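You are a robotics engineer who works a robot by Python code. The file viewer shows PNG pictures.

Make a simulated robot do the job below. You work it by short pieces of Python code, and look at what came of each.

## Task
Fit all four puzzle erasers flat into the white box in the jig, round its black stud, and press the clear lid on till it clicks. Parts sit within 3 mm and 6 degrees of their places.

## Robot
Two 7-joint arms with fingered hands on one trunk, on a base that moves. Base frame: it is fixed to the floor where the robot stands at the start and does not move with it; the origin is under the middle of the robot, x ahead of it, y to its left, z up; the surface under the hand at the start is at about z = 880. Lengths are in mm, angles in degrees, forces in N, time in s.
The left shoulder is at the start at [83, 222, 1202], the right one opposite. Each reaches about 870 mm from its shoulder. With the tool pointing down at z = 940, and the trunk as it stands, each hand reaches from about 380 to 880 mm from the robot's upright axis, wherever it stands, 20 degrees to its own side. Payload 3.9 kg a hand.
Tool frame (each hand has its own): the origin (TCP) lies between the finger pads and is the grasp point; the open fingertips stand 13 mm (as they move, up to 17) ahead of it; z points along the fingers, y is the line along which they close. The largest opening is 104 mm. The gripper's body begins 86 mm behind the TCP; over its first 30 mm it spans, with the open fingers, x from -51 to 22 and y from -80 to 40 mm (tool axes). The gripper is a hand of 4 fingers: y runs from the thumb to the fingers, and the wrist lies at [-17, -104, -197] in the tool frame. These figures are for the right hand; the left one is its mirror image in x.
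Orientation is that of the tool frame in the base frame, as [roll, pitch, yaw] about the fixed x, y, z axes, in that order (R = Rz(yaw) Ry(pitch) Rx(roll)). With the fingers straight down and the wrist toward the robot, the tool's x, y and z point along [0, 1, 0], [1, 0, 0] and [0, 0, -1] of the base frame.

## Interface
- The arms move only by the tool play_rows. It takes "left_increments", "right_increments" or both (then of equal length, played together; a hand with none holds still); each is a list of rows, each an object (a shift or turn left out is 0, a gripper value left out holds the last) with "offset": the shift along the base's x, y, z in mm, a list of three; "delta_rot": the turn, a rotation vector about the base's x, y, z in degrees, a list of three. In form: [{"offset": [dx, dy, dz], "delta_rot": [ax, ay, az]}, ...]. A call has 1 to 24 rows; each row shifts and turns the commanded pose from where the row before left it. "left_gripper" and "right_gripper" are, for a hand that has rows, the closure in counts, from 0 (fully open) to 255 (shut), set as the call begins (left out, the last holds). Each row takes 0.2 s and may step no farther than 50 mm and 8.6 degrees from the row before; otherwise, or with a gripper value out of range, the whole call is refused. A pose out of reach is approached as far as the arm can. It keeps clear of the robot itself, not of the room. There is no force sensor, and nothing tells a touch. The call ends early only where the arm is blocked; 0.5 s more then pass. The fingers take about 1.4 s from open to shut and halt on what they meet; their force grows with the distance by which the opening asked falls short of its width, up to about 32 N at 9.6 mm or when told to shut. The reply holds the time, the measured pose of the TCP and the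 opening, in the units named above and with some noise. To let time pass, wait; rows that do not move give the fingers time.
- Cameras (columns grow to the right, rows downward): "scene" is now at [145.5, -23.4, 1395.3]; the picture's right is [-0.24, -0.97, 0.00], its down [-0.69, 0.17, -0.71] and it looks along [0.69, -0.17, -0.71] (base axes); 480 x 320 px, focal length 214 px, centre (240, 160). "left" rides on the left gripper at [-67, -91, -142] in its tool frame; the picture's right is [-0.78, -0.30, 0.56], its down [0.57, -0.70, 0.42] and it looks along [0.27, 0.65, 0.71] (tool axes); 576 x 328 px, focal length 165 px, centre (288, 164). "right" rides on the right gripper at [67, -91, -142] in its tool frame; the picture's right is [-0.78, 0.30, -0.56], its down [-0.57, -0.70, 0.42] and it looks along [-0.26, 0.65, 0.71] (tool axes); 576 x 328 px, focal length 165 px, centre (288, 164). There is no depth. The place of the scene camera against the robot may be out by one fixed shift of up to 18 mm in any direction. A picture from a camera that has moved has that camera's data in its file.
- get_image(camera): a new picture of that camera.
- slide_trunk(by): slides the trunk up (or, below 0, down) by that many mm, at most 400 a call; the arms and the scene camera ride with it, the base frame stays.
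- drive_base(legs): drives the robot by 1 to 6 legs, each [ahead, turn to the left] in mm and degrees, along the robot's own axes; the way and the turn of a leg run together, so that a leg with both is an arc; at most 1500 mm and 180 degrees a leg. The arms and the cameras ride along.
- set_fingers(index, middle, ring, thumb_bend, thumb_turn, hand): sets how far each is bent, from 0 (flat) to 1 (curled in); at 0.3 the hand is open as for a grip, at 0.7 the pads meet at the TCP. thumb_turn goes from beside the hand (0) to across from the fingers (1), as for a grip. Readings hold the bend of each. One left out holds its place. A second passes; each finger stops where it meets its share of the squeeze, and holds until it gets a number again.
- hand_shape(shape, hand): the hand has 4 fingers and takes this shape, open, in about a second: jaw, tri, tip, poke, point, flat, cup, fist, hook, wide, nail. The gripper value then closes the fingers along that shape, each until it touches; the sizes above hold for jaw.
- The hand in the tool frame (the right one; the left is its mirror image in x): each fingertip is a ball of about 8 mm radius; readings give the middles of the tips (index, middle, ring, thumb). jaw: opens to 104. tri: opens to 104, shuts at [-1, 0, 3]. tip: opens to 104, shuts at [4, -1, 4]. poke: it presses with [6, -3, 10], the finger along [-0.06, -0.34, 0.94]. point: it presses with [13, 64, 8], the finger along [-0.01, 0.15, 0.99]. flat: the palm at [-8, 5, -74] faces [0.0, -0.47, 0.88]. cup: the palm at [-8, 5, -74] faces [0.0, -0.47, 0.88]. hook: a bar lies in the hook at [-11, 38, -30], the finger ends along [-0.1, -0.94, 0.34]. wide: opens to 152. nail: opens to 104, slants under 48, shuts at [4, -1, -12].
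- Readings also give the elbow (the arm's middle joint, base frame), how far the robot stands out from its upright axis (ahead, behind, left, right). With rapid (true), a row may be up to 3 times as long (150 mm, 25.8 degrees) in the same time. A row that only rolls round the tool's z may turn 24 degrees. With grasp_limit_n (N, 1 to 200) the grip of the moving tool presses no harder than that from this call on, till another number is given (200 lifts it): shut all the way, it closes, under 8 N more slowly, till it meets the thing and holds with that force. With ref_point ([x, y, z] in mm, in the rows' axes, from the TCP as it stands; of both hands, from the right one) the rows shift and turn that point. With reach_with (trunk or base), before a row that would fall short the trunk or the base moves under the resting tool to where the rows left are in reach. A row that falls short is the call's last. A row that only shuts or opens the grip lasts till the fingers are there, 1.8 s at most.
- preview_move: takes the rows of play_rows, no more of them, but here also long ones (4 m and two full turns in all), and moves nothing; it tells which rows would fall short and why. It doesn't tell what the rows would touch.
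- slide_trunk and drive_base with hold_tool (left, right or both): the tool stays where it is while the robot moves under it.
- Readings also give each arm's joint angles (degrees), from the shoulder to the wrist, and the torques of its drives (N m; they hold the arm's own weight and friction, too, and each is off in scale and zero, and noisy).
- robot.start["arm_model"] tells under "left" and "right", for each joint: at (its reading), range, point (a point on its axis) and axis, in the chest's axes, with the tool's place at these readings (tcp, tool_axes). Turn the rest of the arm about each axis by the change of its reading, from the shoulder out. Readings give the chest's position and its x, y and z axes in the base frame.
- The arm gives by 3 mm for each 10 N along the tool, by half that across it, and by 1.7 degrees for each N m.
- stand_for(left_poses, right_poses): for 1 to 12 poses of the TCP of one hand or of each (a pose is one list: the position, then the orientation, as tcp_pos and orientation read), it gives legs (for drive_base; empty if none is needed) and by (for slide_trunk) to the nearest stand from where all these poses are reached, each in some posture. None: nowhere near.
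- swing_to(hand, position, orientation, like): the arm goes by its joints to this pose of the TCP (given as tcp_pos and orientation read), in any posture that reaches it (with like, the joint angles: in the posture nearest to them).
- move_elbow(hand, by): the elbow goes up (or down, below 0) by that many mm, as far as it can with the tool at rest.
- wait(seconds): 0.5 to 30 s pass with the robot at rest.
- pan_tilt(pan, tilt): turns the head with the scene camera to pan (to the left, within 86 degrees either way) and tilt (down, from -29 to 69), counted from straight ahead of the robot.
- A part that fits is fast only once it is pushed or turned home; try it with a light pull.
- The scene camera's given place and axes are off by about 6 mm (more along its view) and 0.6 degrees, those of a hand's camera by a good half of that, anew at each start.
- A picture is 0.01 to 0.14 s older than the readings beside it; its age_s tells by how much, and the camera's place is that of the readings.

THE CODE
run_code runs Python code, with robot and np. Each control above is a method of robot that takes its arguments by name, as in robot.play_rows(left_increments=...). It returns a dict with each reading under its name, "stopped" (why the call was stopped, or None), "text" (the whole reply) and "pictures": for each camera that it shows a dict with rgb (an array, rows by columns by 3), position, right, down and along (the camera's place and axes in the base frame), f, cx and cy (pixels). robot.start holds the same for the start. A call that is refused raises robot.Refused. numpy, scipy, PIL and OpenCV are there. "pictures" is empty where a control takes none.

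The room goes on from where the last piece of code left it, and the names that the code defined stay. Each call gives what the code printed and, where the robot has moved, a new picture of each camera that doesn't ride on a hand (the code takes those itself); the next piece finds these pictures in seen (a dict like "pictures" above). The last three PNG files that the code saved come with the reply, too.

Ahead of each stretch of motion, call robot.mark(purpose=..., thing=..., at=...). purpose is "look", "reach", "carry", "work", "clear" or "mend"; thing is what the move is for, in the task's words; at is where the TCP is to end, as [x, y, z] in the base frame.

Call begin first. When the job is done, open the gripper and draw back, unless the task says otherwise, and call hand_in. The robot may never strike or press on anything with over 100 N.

Request:
begin()

```text
The code runs in /workdir/runs/start0.
t: 0.0
left_tcp_pos: [570.2, 239.8, 1128.9]
left_orientation: [180.0, 0.0, 90.0]
left_opening: 104.0
left_shape: jaw
left_bend: [0.3, 0.3, 0.3, 0.3, 0.98]
left_fingertips: [[-11.6, 58.8, 3.0], [11.2, 59.9, 3.8], [35.5, 60.7, 0.1], [-0.3, -59.7, 1.1]]
left_joint angles: [40.4, 32.7, -4.6, 119.1, 32.6, -115.0, 30.3]
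left_joint torques: [13.69, 4.9, 5.14, 4.06, -0.51, 0.69, 0.27]
left_elbow: [287.8, 349.7, 1039.9]
right_tcp_pos: [556.2, -248.3, 1114.9]
right_orientation: [-179.9, 0.0, 89.9]
right_opening: 103.4
right_shape: jaw
right_bend: [0.3, 0.3, 0.3, 0.3, 0.98]
right_fingertips: [[12.0, 58.9, 3.0], [-11.2, 59.6, 3.9], [-35.7, 58.7, 0.0], [-0.2, -59.7, 0.9]]
right_joint angles: [61.3, 91.4, -47.6, 128.7, 72.9, -71.2, 58.5]
right_joint torques: [10.33, 6.75, 8.72, -1.9, -1.4, 0.42, -0.04]
right_elbow: [186.3, -493.5, 1260.3]
trunk travel left (down, up): [-650.0, 290.0]
robot x, y, heading: [-0.5, 2.6, 0.2]
stands out: [648.0, 235.0, 423.0, 560.0]
chest position: [0.0, -0.3, 1196.9]
chest axes: [[1.0, 0.0, -0.0002], [0.0, 1.0, 0.0], [0.0002, 0.0, 1.0]]
head pan, tilt: [-13.8, 45.1]
at 0 s; pictures: scene
```

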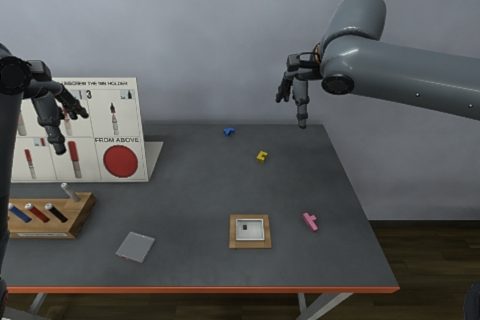

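```python
from PIL import Image
import numpy as np, json
print({k:v for k,v in robot.start.items() if k not in ('pictures','text')})
def save(p,name,scale=2,crop=None):
    im=Image.fromarray(np.asarray(p['rgb']).astype('uint8'))
    if crop: im=im.crop(crop)
    im=im.resize((im.width*scale,im.height*scale),Image.BICUBIC)
    im.save(name)
P={}
for c in ['scene','left','right']:
    r=robot.get_image(camera=c)
    p=r['pictures'][c]; P[c]=p
    print(c,{k:v for k,v in p.items() if k!='rgb'})
    save(p,c+'.png',3 if c=='scene' else 2)
```

```text
{'stopped': None, 't': 0.0, 'left_tcp_pos': [570.2, 239.8, 1128.9], 'left_orientation': [180.0, 0.0, 90.0], 'left_opening': 104.0, 'left_shape': 'jaw', 'left_bend': [0.3, 0.3, 0.3, 0.3, 0.98], 'left_fingertips': [[-11.6, 58.8, 3.0], [11.2, 59.9, 3.8], [35.5, 60.7, 0.1], [-0.3, -59.7, 1.1]], 'left_joint angles': [40.4, 32.7, -4.6, 119.1, 32.6, -115.0, 30.3], 'left_joint torques': [13.69, 4.9, 5.14, 4.06, -0.51, 0.69, 0.27], 'left_elbow': [287.8, 349.7, 1039.9], 'right_tcp_pos': [556.2, -248.3, 1114.9], 'right_orientation': [-179.9, 0.0, 89.9], 'right_opening': 103.4, 'right_shape': 'jaw', 'right_bend': [0.3, 0.3, 0.3, 0.3, 0.98], 'right_fingertips': [[12.0, 58.9, 3.0], [-11.2, 59.6, 3.9], [-35.7, 58.7, 0.0], [-0.2, -59.7, 0.9]], 'right_joint angles': [61.3, 91.4, -47.6, 128.7, 72.9, -71.2, 58.5], 'right_joint torques': [10.33, 6.75, 8.72, -1.9, -1.4, 0.42, -0.04], 'right_elbow': [186.3, -493.5, 1260.3], 'trunk travel left (down, up)': [-650.0, 290.0], 'robot x, y, heading': [-0.5, 2.6, 0.2], 'stands out': [648.0, 235.0, 423.0, 560.0], 'chest position': [0.0, -0.3, 1196.9], 'chest axes': [[1.0, 0.0, -0.0002], [0.0, 1.0, 0.0], [0.0002, 0.0, 1.0]], 'head pan, tilt': [-13.8, 45.1], 'arm_model': {'left': {'at': [40.44, 32.68, -4.56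, 119.11, 32.61, -115.04, 30.25], 'range': [[-66.0, 170.0], [-23.0, 147.0], [-147.0, 147.0], [2.0, 144.0], [-164.0, 164.0], [-115.0, 115.0], [-172.0, 172.0]], 'point': [[69.8, 153.6, 0.1], [83.1, 221.6, 4.8], [137.3, 262.6, -49.2], [286.9, 350.4, -157.7], [354.8, 309.1, -77.3], [465.5, 256.6, 128.8], [498.5, 256.6, 84.9]], 'axis': [[0.0001, -0.9554, -0.2955], [0.761, -0.1917, 0.6198], [-0.6251, -0.472, 0.6217], [0.1123, -0.8426, -0.5268], [-0.3707, 0.4564, -0.8089], [-0.4023, -0.8639, -0.303], [-0.6015, -0.0001, 0.7989]], 'slides': [False, False, False, False, False, False, False], 'tcp': [569.8, 239.8, -67.7], 'tool_axes': [[-0.0002, 1.0, 0.0], [1.0, 0.0002, -0.0004], [-0.0004, 0.0, -1.0]]}, 'right': {'at': [61.34, 91.45, -47.58, 128.69, 72.91, -71.2, 58.46], 'range': [[-66.0, 170.0], [-23.0, 147.0], [-147.0, 147.0], [2.0, 144.0], [-164.0, 164.0], [-115.0, 115.0], [-172.0, 172.0]], 'point': [[69.8, -153.5, 0.1], [87.8, -219.8, 10.3], [108.5, -303.0, 24.2], [184.8, -489.0, 62.0], [272.4, -418.4, 73.6], [451.1, -263.8, 114.7], [484.2, -263.8, 70.8]], 'axis': [[-0.0001, -0.9553, 0.2956], [-0.4794, -0.2593, -0.8384], [0.238, -0.958, 0.1602], [-0.2159, 0.1087, 0.9704], [0.5904, 0.8061, 0.0411], [0.6799, -0.5241, 0.5129], [0.602, -0.0004, -0.7985]], 'slides': [False, False, False, False, False, False, False], 'tcp': [555.6, -247.1, -81.8], 'tool_axes': [[0.0012, 1.0, 0.0004], [1.0, -0.0012, 0.0002], [0.0002, 0.0004, -1.0]]}}}
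scene {'position': array([ 145.5,  -23.4, 1395.3]), 'right': array([-0.2386, -0.9711,  0.    ]), 'down': array([-0.6877,  0.169 , -0.7061]), 'along': array([ 0.6857, -0.1685, -0.7081]), 'f': 213.8, 'cx': 240.0, 'cy': 160.0, 'age_s': 0.034}
left {'position': array([ 479.8,  172.4, 1270.6]), 'right': array([-0.2981, -0.7758, -0.5561]), 'down': array([-0.701 ,  0.5733, -0.4241]), 'along': array([ 0.6479,  0.2634, -0.7148]), 'f': 165.4, 'cx': 288.0, 'cy': 164.0, 'age_s': 0.024}
right {'position': array([ 465.5, -181.2, 1257.3]), 'right': array([ 0.2956, -0.7766,  0.5563]), 'down': array([-0.7019, -0.5715, -0.4249]), 'along': array([ 0.648 , -0.2649, -0.7141]), 'f': 165.4, 'cx': 288.0, 'cy': 164.0, 'age_s': 0.056}
at 0 s; pictures: scene.png, left.png, right.png
```

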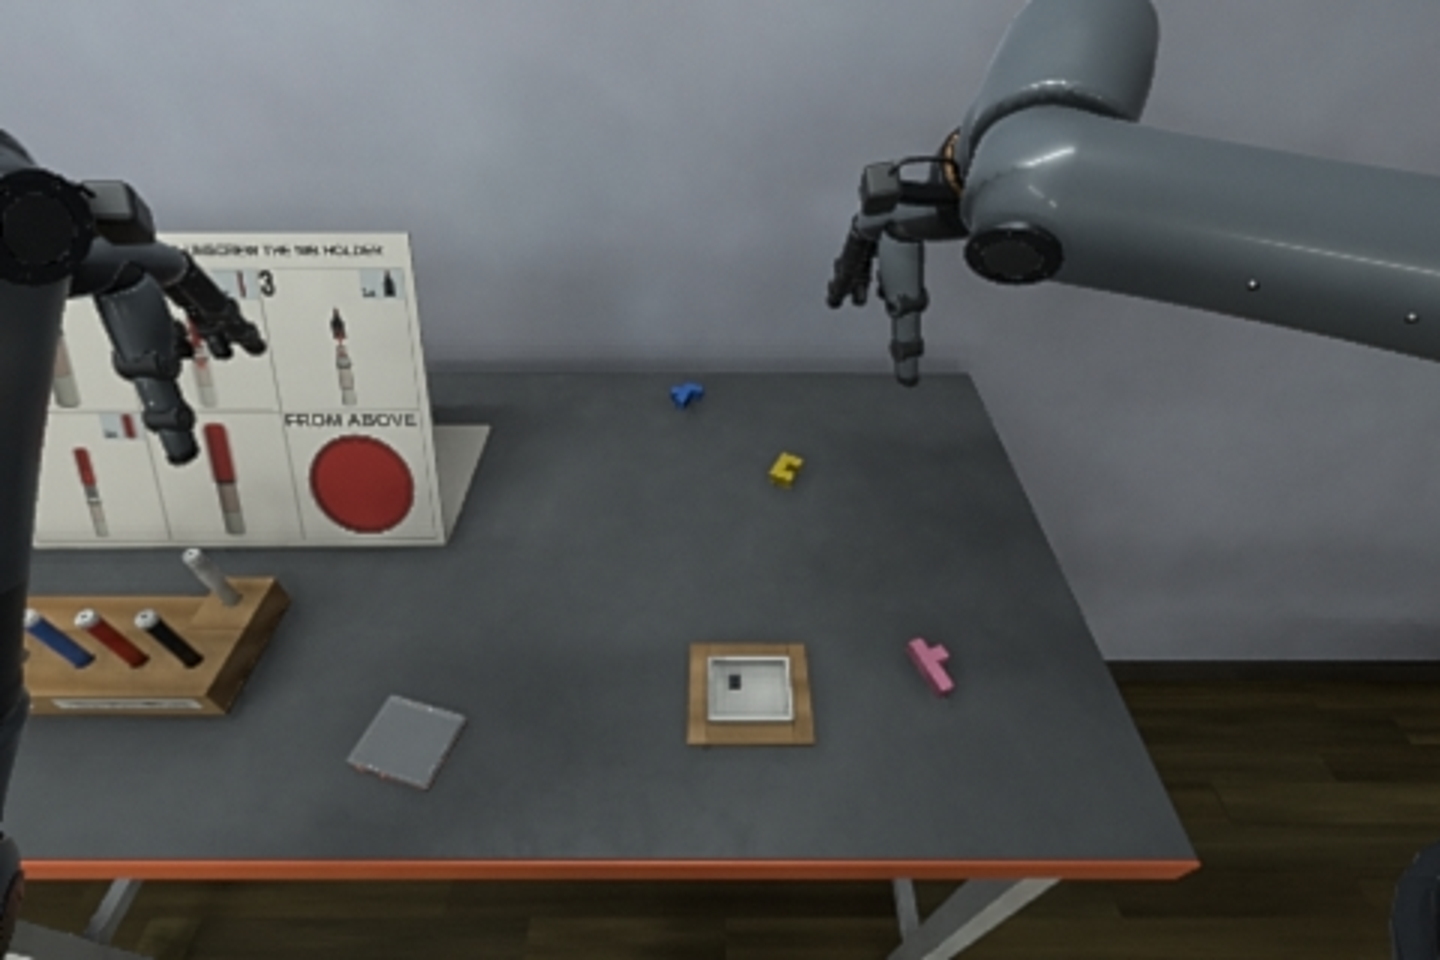

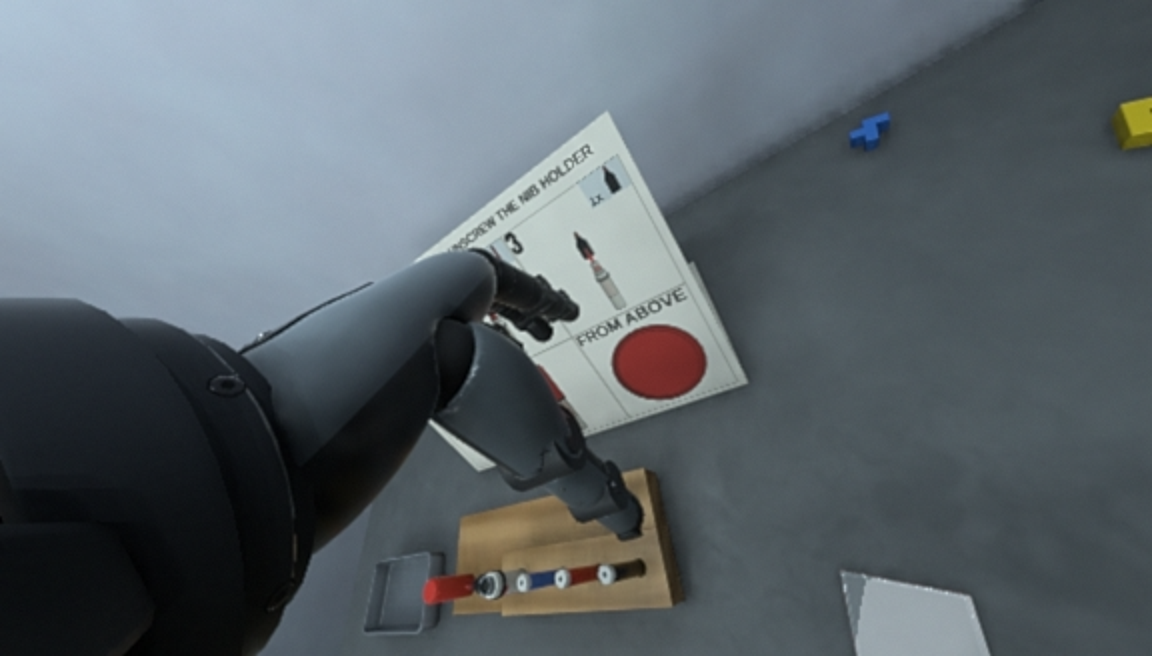

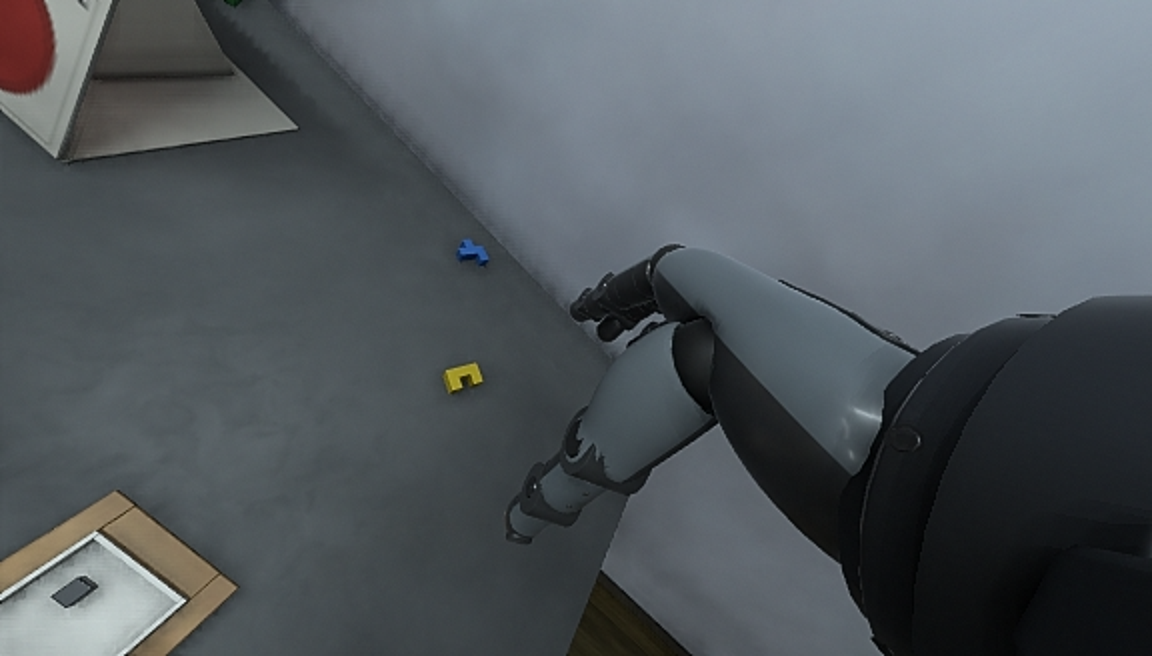

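```python
import cv2
def ray(p,u,v):
    d=np.array(p['along'])+np.array(p['right'])*(u-p['cx'])/p['f']+np.array(p['down'])*(v-p['cy'])/p['f']
    return d/np.linalg.norm(d)
def bp(p,u,v,z):
    d=ray(p,u,v); o=np.array(p['position']); return o+d*(z-o[2])/d[2]
def proj(p,X):
    X=np.atleast_2d(X)-np.array(p['position'])
    zz=X@np.array(p['along'])
    return np.stack([p['cx']+p['f']*(X@np.array(p['right']))/zz,p['cy']+p['f']*(X@np.array(p['down']))/zz],1)
def tri(obs):
    A=np.zeros((3,3));b=np.zeros(3)
    for p,u,v in obs:
        d=ray(p,u,v);M=np.eye(3)-np.outer(d,d);A+=M;b+=M@np.array(p['position'])
    X=np.linalg.solve(A,b)
    return X,[proj(p,X)[0]-[u,v] for p,u,v in obs]
def ortho(p,xr,yr,z,res=0.25,interp=cv2.INTER_CUBIC):
    # top view: up = +x, left = +y
    xs=np.arange(xr[1],xr[0],-res); ys=np.arange(yr[1],yr[0],-res)
    XX,YY=np.meshgrid(xs,ys,indexing='ij')
    uv=proj(p,np.stack([XX.ravel(),YY.ravel(),np.full(XX.size,z)],1))
    mx=(uv[:,0]-0.5).reshape(XX.shape).astype('float32');my=(uv[:,1]-0.5).reshape(XX.shape).astype('float32')
    return cv2.remap(np.asarray(p['rgb']).astype('uint8'),mx,my,interp)
def avg(cam,n=6):
    ps=[robot.get_image(camera=cam)['pictures'][cam] for i in range(n)]
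    p=dict(ps[-1]); p['rgb']=np.mean([q['rgb'].astype(float) for q in ps],0).round().astype('uint8')
    for k in ['position','right','down','along']: p[k]=np.mean([q[k] for q in ps],0)
    return p
S=avg('scene',8); Rr=avg('right',8); Ll=avg('left',4)
print('blue',tri([(S,686/3,394/3),(Rr,473/2,251/2),(Ll,870/2,131/2)]))
print('yellow',tri([(S,786/3,468/3),(Rr,462/2,376/2)]))
print('stud',tri([(S,735/3,681/3),(Rr,75/2,591/2)]))
for n,(u,v) in dict(pink=(930,665),lid=(407,740),box=(750,688),blue=(686,394),yellow=(786,468),tablefar=(970,375),tablenear=(1198,860),sign1=(444,545),sign2=(490,427)).items():
    print(n,bp(S,u/3,v/3,885))
print('green',bp(Rr,233/2,2/2,885),'sign',bp(Rr,62/2,160/2,880),bp(Rr,298/2,128/2,880))
Image.fromarray(ortho(S,(300,1150),(-600,500),885,1)).save('o1.png')
Image.fromarray(ortho(Rr,(300,1150),(-600,500),885,1)).save('o2.png')
save(S,'c.png',8,(200,110,340,260))
```

```text
blue (array([ 797.35703065, -133.72885862,  891.24462715]), [array([-1.24598242, -0.19060315]), array([0.72285693, 1.23048419]), array([ 0.66788558, -0.51548368])])
yellow (array([ 626.82089408, -213.63120336,  901.50810615]), [array([-1.00588165, -0.35169778]), array([0.67067077, 1.44042407])])
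stud (array([396.2854495 , -95.91180678, 895.93559854]), [array([-0.79429948, -0.25716963]), array([0.82764541, 1.59930301])])
pink [ 374.537925   -268.37546317  885.        ]
lid [414.09808425 168.4889118  885.        ]
box [ 391.3840316  -110.04860466  885.        ]
blue [ 803.15293661 -139.6001951   885.        ]
yellow [ 640.4700525  -222.84367768  885.        ]
tablefar [ 752.92487385 -518.34011594  885.        ]
tablenear [ 191.00800586 -382.23192987  885.        ]
sign1 [615.88929271 151.02885168 885.        ]
sign2 [795.85727485 106.78567835 885.        ]
green [906.53798421 289.86129655 885.        ] sign [616.44300732 159.92189585 880.        ] [801.68484472 117.98731289 880.        ]
at 0 s; pictures: o1.png, o2.png, c.png
```

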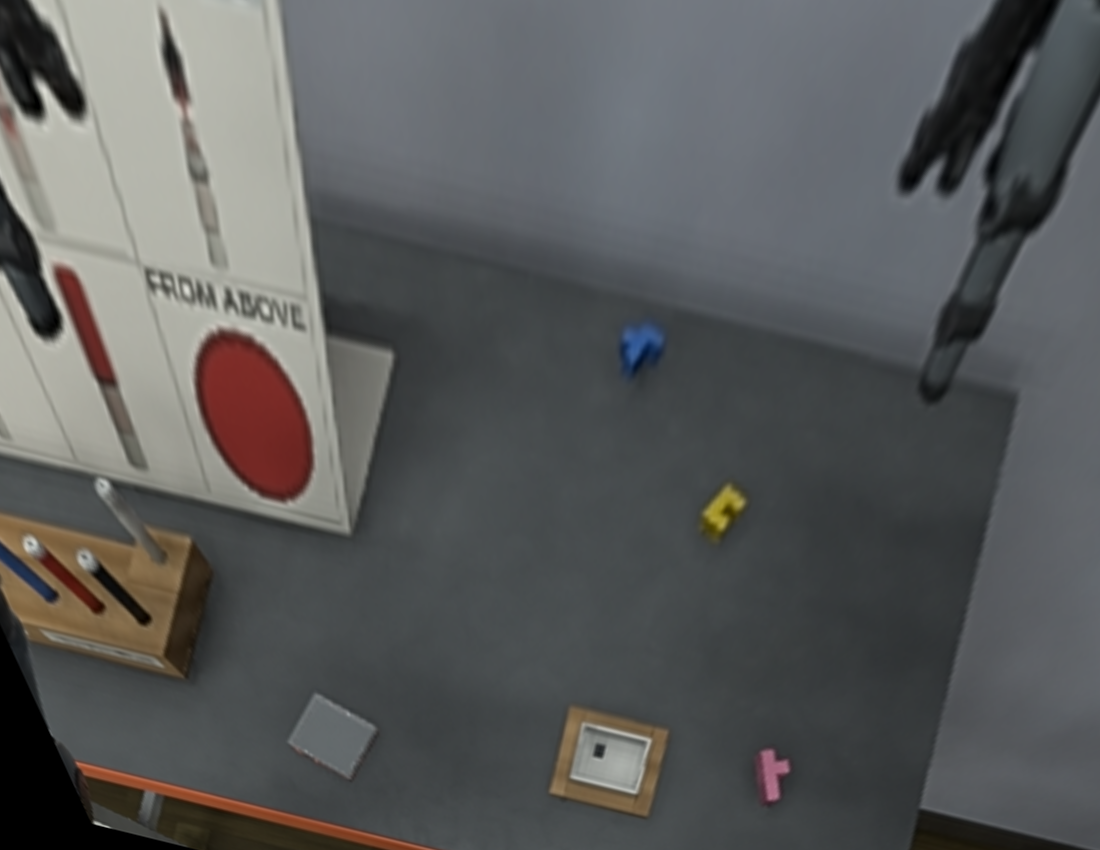

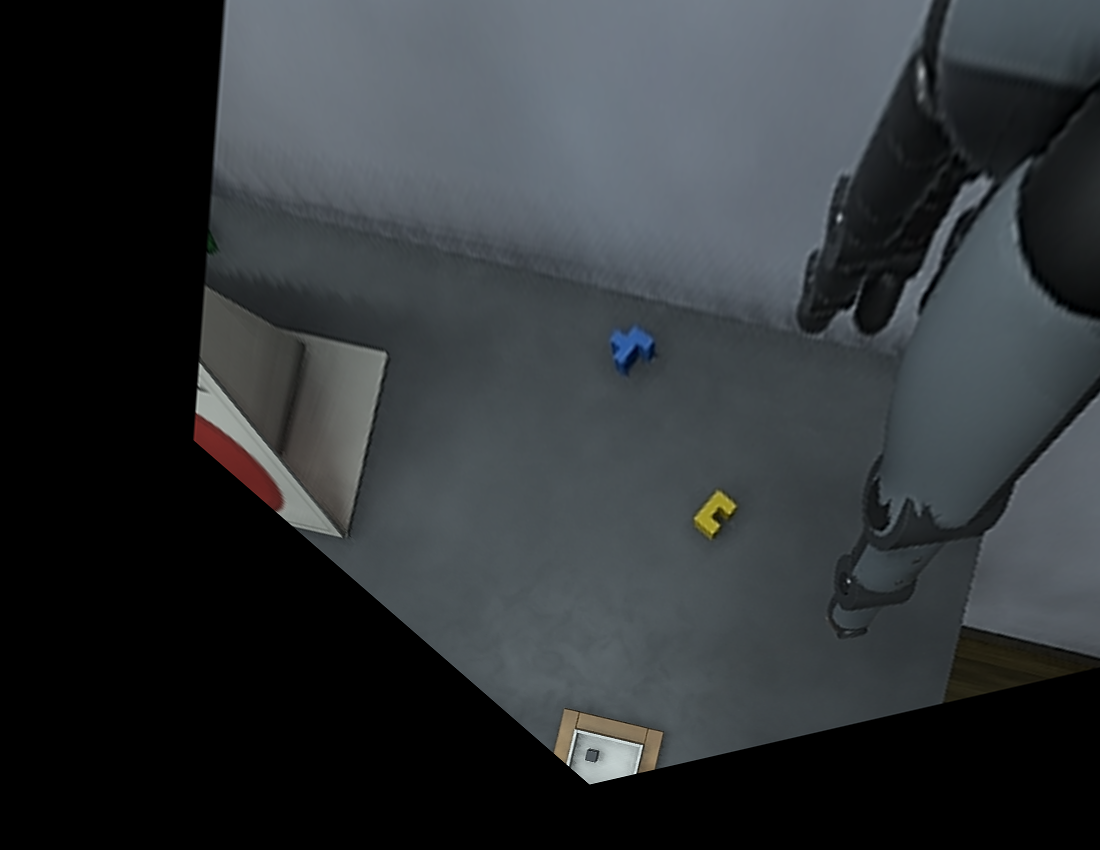

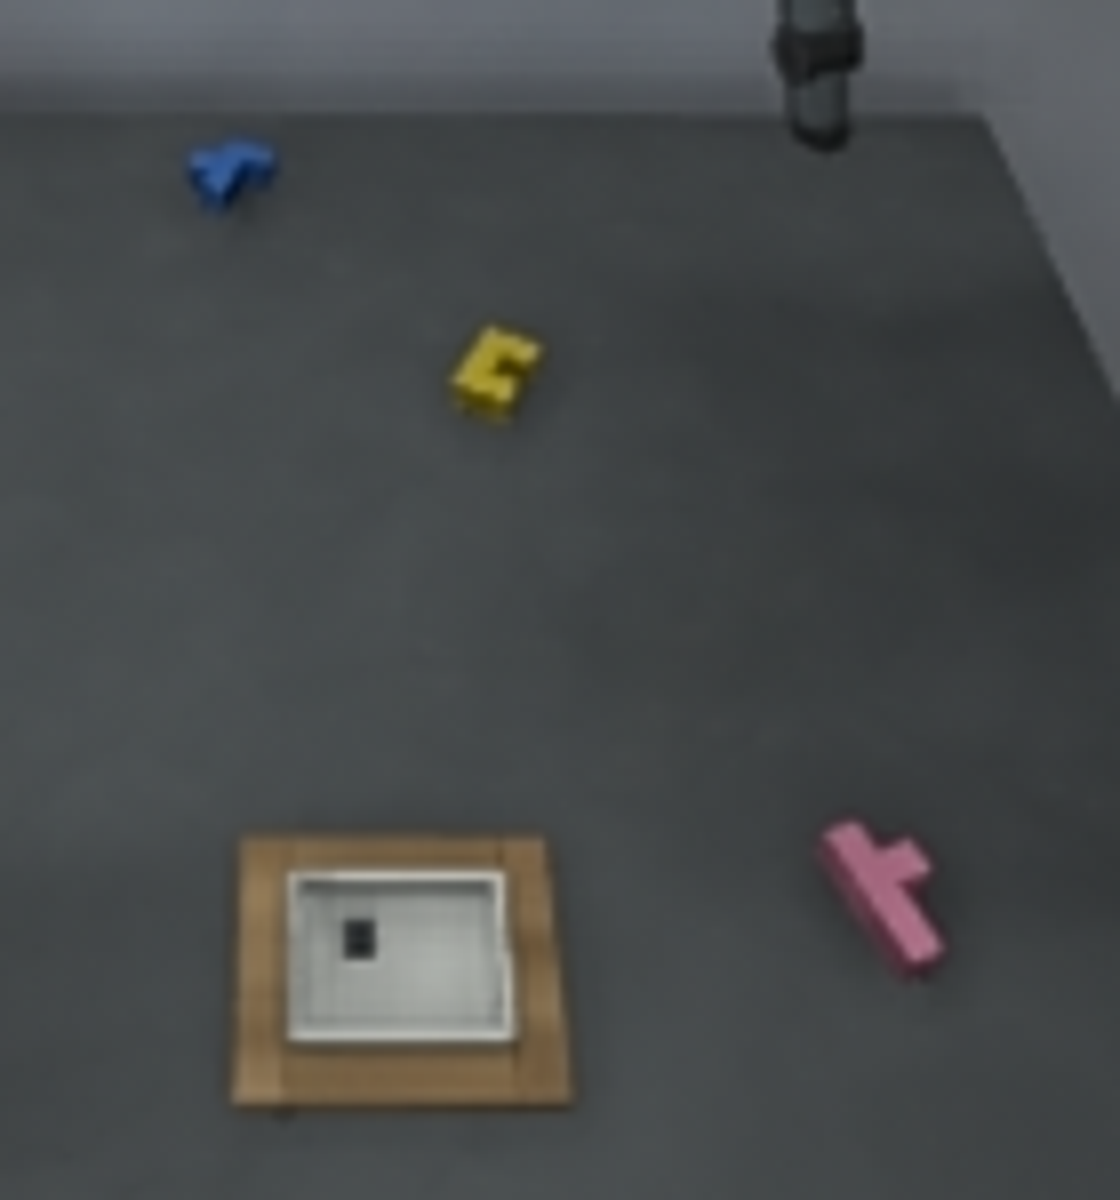

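```python
def tile(ims,cols):
    h=max(i.shape[0] for i in ims);w=max(i.shape[1] for i in ims)
    rows=(len(ims)+cols-1)//cols
    o=np.zeros((rows*(h+4),cols*(w+4),3),'uint8')
    for k,i in enumerate(ims):
        r,c=divmod(k,cols);o[r*(h+4):r*(h+4)+i.shape[0],c*(w+4):c*(w+4)+i.shape[1]]=i
    return o
def oc(p,c,z,half=50,res=0.25): return ortho(p,(c[0]-half,c[0]+half),(c[1]-half,c[1]+half),z,res)
ims=[oc(p,c,892) for c in [(795,-133),(632,-215)] for p in (S,Rr,Ll)]
Image.fromarray(tile(ims,3)).save('o1.png')
ims=[oc(S,(390,-108),895,70),oc(Rr,(390,-105),895,70),oc(S,(372,-265),892,70),oc(S,(414,168),885,70)]
Image.fromarray(tile(ims,2)).save('o2.png')
save(Rr,'c.png',8,(40,0,180,100))
```

```text
at 0 s; pictures: o1.png, o2.png, c.png
```

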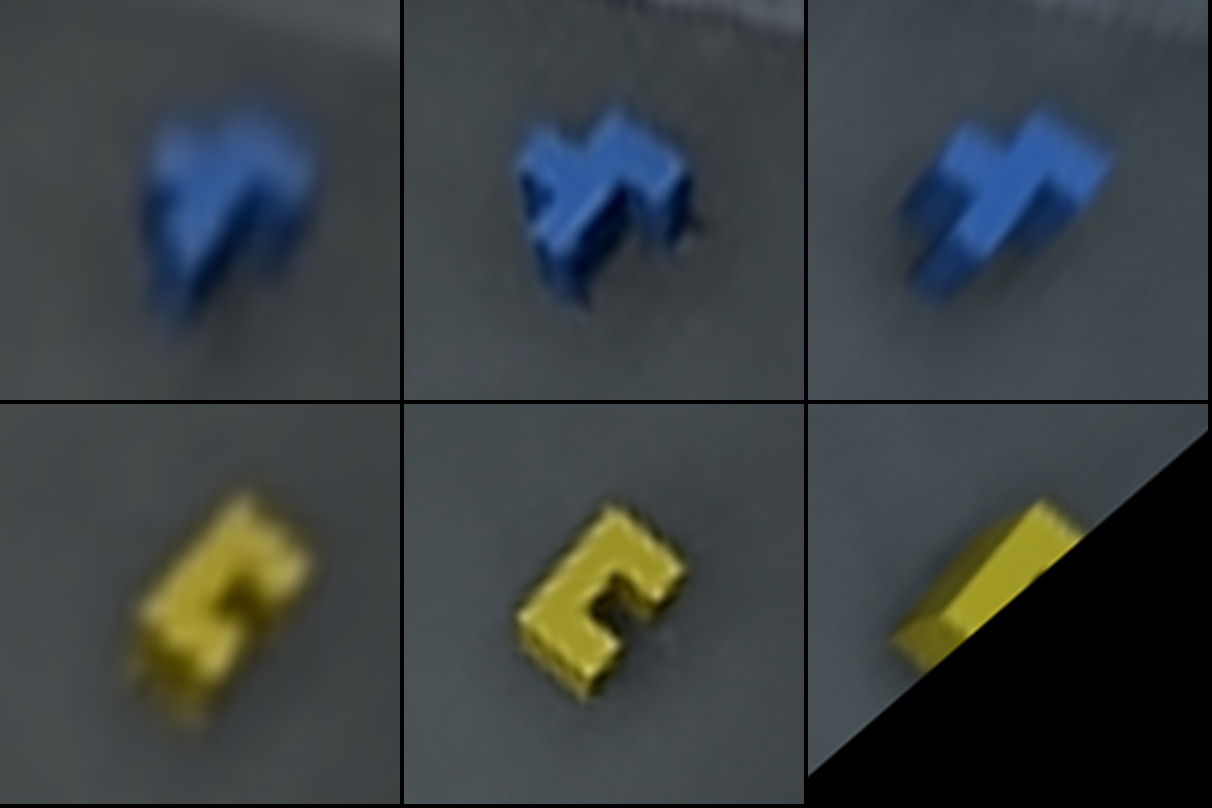

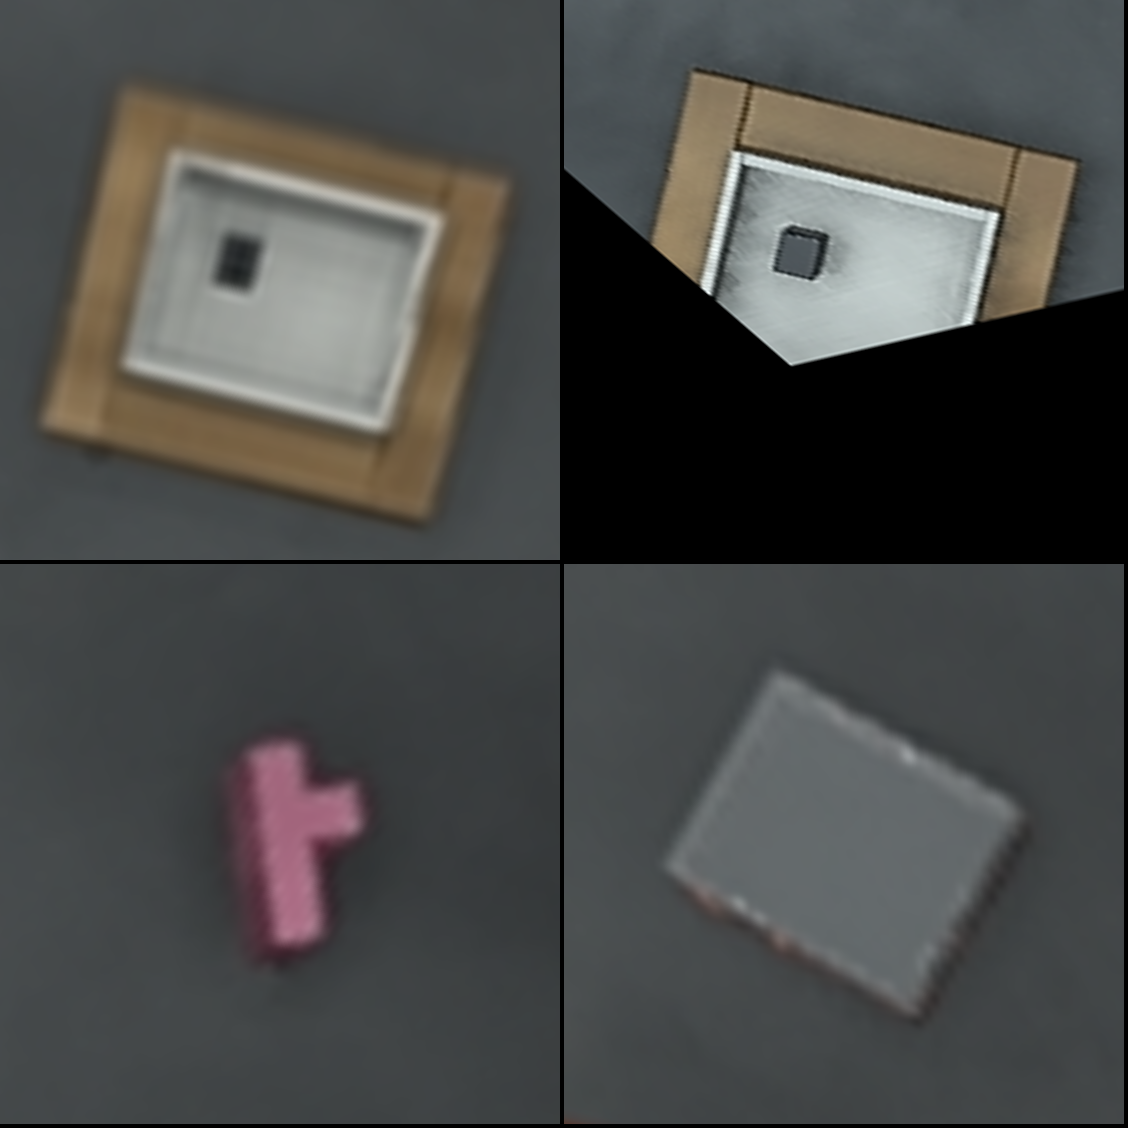

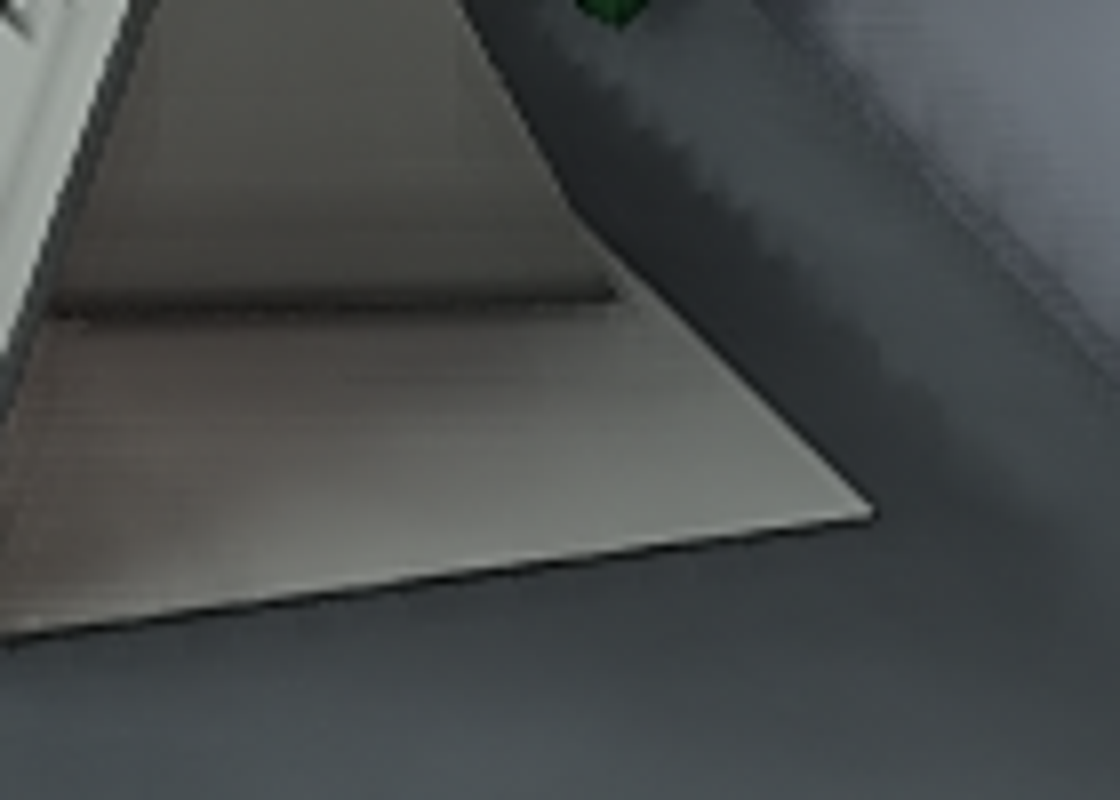

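```python
import time,itertools
def cells(s): return [(r,c) for r,l in enumerate(s.split()) for c,ch in enumerate(l) if ch=='X']
def rots(cs,flip=False):
    out=[]
    for f in ([0,1] if flip else [0]):
        c=[(r,-k) for r,k in cs] if f else cs
        for i in range(4):
            r0=min(r for r,k in c);k0=min(k for r,k in c)
            n=tuple(sorted((r-r0,k-k0) for r,k in c))
            if n not in [o[0] for o in out]: out.append((n,f,i))
            c=[(-k,r) for r,k in c] # ccw
    return out
pieces={'Y':cells('X. XX X. X.'),'U':cells('XX X. XX'),'F':cells('.XX XX. .X.')}
free={(r,c) for r in range(4) for c in range(5)}-{(1,1)}
def pl(cs,flip):
    o=[]
    for n,f,i in rots(cs,flip):
        for r in range(4):
            for c in range(5):
                s=frozenset((a+r,b+c) for a,b in n)
                if s<=free:o.append((s,f,i))
    return o
def conn(s):
    s=set(s);st=[s.pop()]
    while st:
        r,c=st.pop()
        for q in [(r+1,c),(r-1,c),(r,c+1),(r,c-1)]:
            if q in s: s.remove(q);st.append(q)
    return not s
for a,b,c in itertools.product(*[pl(pieces[k],True) for k in 'YUF']):
    if len(a[0]|b[0]|c[0])==15 and conn(free-a[0]-b[0]-c[0]):
        print('flip/rot',a[1:],b[1:],c[1:])
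        for r in range(4): print(''.join('Y' if (r,k) in a[0] else 'U' if (r,k) in b[0] else 'F' if (r,k) in c[0] else '#' if (r,k)==(1,1) else 'g' for k in range(5)))
print('sign top',tri([(S,409/3,233/3),(Ll,607/2,112/2)]))
print('sign bot',tri([(S,444/3,545/3),(Ll,748/2,383/2),(Rr,66/2,160/2)]))
print('sign bot left',bp(Ll,480/2,470/2,880))
print('base far',tri([(S,490/3,427/3),(Ll,693/2,262/2),(Rr,298/2,128/2)]))
print('green',bp(Rr,40+617/8,28/8,880))
print('support',bp(Rr,40+620/8,297/8,883),bp(Rr,40+60/8,310/8,883))
print('back edge',bp(Rr,40+760/8,0,880),bp(Rr,40+1100/8,390/8,880),bp(Rr,560/2,305/2,880),bp(Ll,1020/2,8/2,880))
```

```text
flip/rot (0, 1) (0, 3) (0, 3)
ggUUU
g#UFU
gYFFF
YYYYF
flip/rot (1, 2) (0, 2) (1, 0)
YFFUU
Y#FFU
YYFUU
Ygggg
flip/rot (1, 2) (0, 2) (0, 2)
Ygggg
Y#FUU
YYFFU
YFFUU
sign top (array([ 788.20711672,  119.81031574, 1131.38319044]), [array([0.06336136, 0.33702153]), array([-0.27306246, -0.51878398])])
sign bot (array([616.22715203, 154.19954219, 884.00241615]), [array([-0.97038179,  0.31150596]), array([ 0.59187367, -0.89982324]), array([0.60083117, 0.60076091])])
sign bot left [710.02663323 562.55958602 880.        ]
base far (array([797.24059563, 111.47010782, 884.92443977]), [array([-1.3008439 , -0.03259664]), array([ 0.90392029, -0.37561306]), array([1.0640998 , 0.81104216])])
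green [906.17210547 288.85306092 880.        ]
support [808.6911745  197.93088892 883.        ] [699.10432637 222.96857768 883.        ]
back edge [965.76229265 295.51986959 880.        ] [914.4270099  130.38743443 880.        ] [ 827.44222574 -280.68823456  880.        ] [ 823.92679795 -322.83073485  880.        ]
at 0 s; pictures: none, as the robot has not moved
```

```python
from scipy.spatial.transform import Rotation as Rot
a=np.radians(-13.8); Dv=np.array([np.cos(a),np.sin(a),0]); Lv=np.array([-np.sin(a),np.cos(a),0])
def tf(X): X=np.array(X); return np.round([X@Dv,X@Lv,X[2]],1)
for u,v in [(1150,660),(1400,660),(1150,680),(1400,680)]:
    print('wall',tf(bp(S,u/3,v/3,0)),tf(bp(S,u/3,v/3,80)))
print('R wall',tf(bp(Rr,602/2,572/2,80)),tf(bp(Rr,700/2,655/2,80)))
print('table',[tf(bp(S,u/3,v/3,880)) for u,v in [(970,375),(600,374),(1198,860),(30,861)]])
print(tri([(S,1150/3,660/3),(Rr,650/2,612/2)]))
save(S,'c.png',8,(300,100,440,260))
save(Rr,'o1.png',8,(250,150,380,328))
def Rdown(psi):
    c,s=np.cos(np.radians(psi)),np.sin(np.radians(psi))
    y=np.array([c,s,0]);z=np.array([0,0,-1.]);return np.stack([np.cross(y,z),y,z],1)
def eul(R): return list(Rot.from_matrix(R).as_euler('xyz',degrees=True))
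def pose(p,psi): return [float(x) for x in list(p)+eul(Rdown(psi))]
for name,p in dict(box=(390,-105,895),blue=(797,-133,892),yel=(632,-215,892),pink=(372,-262,892),lid=(414,168,890),green=(910,295,892)).items():
    for psi in [-103,-60,-13,20,50,77,110,140]:
        r=robot.stand_for(right_poses=[pose(p,psi)])
        print(name,psi,None if r is None else {k:v for k,v in r.items() if k in('legs','by')})
```

```text
wall [  928.  -1020.3     0. ] [ 883.2 -961.1   80. ]
wall [  927.9 -1620.4     0. ] [  883.1 -1526.8    80. ]
wall [ 876.2 -995.8    0. ] [ 834.4 -938.    80. ]
wall [  876.2 -1581.6     0. ] [  834.4 -1490.3    80. ]
R wall [ 887.1 -889.8   80. ] [  915.6 -1429.8    80. ]
table [array([ 861.8, -327.1,  880. ]), array([864.1, 174.9, 880. ]), array([ 277.9, -328.9,  880. ]), array([277.4, 503.6, 880. ])]
(array([ 543.08424845, -941.19820324,  400.10722957]), [array([ 7.08825997, -8.21456959]), array([-10.90040906,   0.4939135 ])])
box -103 {'legs': [], 'by': 0.0}
box -60 {'legs': [], 'by': 0.0}
box -13 {'legs': [], 'by': 0.0}
box 20 {'legs': [], 'by': 0.0}
box 50 {'legs': [], 'by': 0.0}
box 77 {'legs': [], 'by': 0.0}
box 110 {'legs': [], 'by': 0.0}
box 140 {'legs': [], 'by': 0.0}
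blue -103 {'legs': [[0.0, 33.7], [270.4, 0.0], [0.0, -33.7]], 'by': 0.0}
blue -60 {'legs': [[0.0, 26.6], [167.7, 0.0], [0.0, -26.6]], 'by': 0.0}
blue -13 {'legs': [[150.0, 0.0]], 'by': 0.0}
blue 20 {'legs': [[150.0, 0.0]], 'by': 0.0}
blue 50 {'legs': [[150.0, 0.0]], 'by': 0.0}
blue 77 {'legs': [[225.0, 0.0]], 'by': 0.0}
blue 110 {'legs': [[0.0, 14.0], [309.2, 0.0], [0.0, -14.0]], 'by': 0.0}
blue 140 {'legs': [[0.0, 14.0], [309.2, 0.0], [0.0, -14.0]], 'by': 0.0}
yel -103 {'legs': [[75.0, 0.0]], 'by': 0.0}
yel -60 {'legs': [], 'by': 0.0}
yel -13 {'legs': [], 'by': 0.0}
yel 20 {'legs': [], 'by': 0.0}
yel 50 {'legs': [], 'by': 0.0}
yel 77 {'legs': [[75.0, 0.0]], 'by': 0.0}
yel 110 {'legs': [[150.0, 0.0]], 'by': 0.0}
yel 140 {'legs': [[150.0, 0.0]], 'by': 0.0}
pink -103 {'legs': [], 'by': 0.0}
pink -60 {'legs': [], 'by': 0.0}
pink -13 {'legs': [], 'by': 0.0}
pink 20 {'legs': [], 'by': 0.0}
pink 50 {'legs': [], 'by': 0.0}
pink 77 {'legs': [], 'by': 0.0}
pink 110 {'legs': [], 'by': 0.0}
pink 140 {'legs': [], 'by': 0.0}
lid -103 {'legs': [[0.0, 45.0], [106.1, 0.0], [0.0, -45.0]], 'by': 0.0}
lid -60 {'legs': [[0.0, -90.0], [-75.0, 0.0], [0.0, 90.0]], 'by': 0.0}
lid -13 {'legs': [], 'by': 0.0}
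lid 20 {'legs': [], 'by': 0.0}
lid 50 {'legs': [], 'by': 0.0}
lid 77 {'legs': [], 'by': 0.0}
lid 110 {'legs': [], 'by': 0.0}
lid 140 {'legs': [[75.0, 0.0]], 'by': 0.0}
green -103 {'legs': [[0.0, 50.2], [585.8, 0.0], [0.0, -50.2]], 'by': 0.0}
green -60 {'legs': [[0.0, 45.0], [424.3, 0.0], [0.0, -30.0]], 'by': 0.0}
green -13 {'legs': [[0.0, 45.0], [424.3, 0.0], [0.0, -45.0]], 'by': 0.0}
green 20 {'legs': [[0.0, 36.9], [375.0, 0.0], [0.0, -36.9]], 'by': 0.0}
green 50 {'legs': [[0.0, 45.0], [424.3, 0.0], [0.0, -45.0]], 'by': 0.0}
green 77 {'legs': [[0.0, 36.9], [375.0, 0.0], [0.0, -21.9]], 'by': 0.0}
green 110 {'legs': [[0.0, 45.0], [530.3, 0.0], [0.0, -45.0]], 'by': 0.0}
green 140 {'legs': [[0.0, 54.5], [645.2, 0.0], [0.0, -39.5]], 'by': 0.0}
at 0 s; pictures: scene, c.png, o1.png
```

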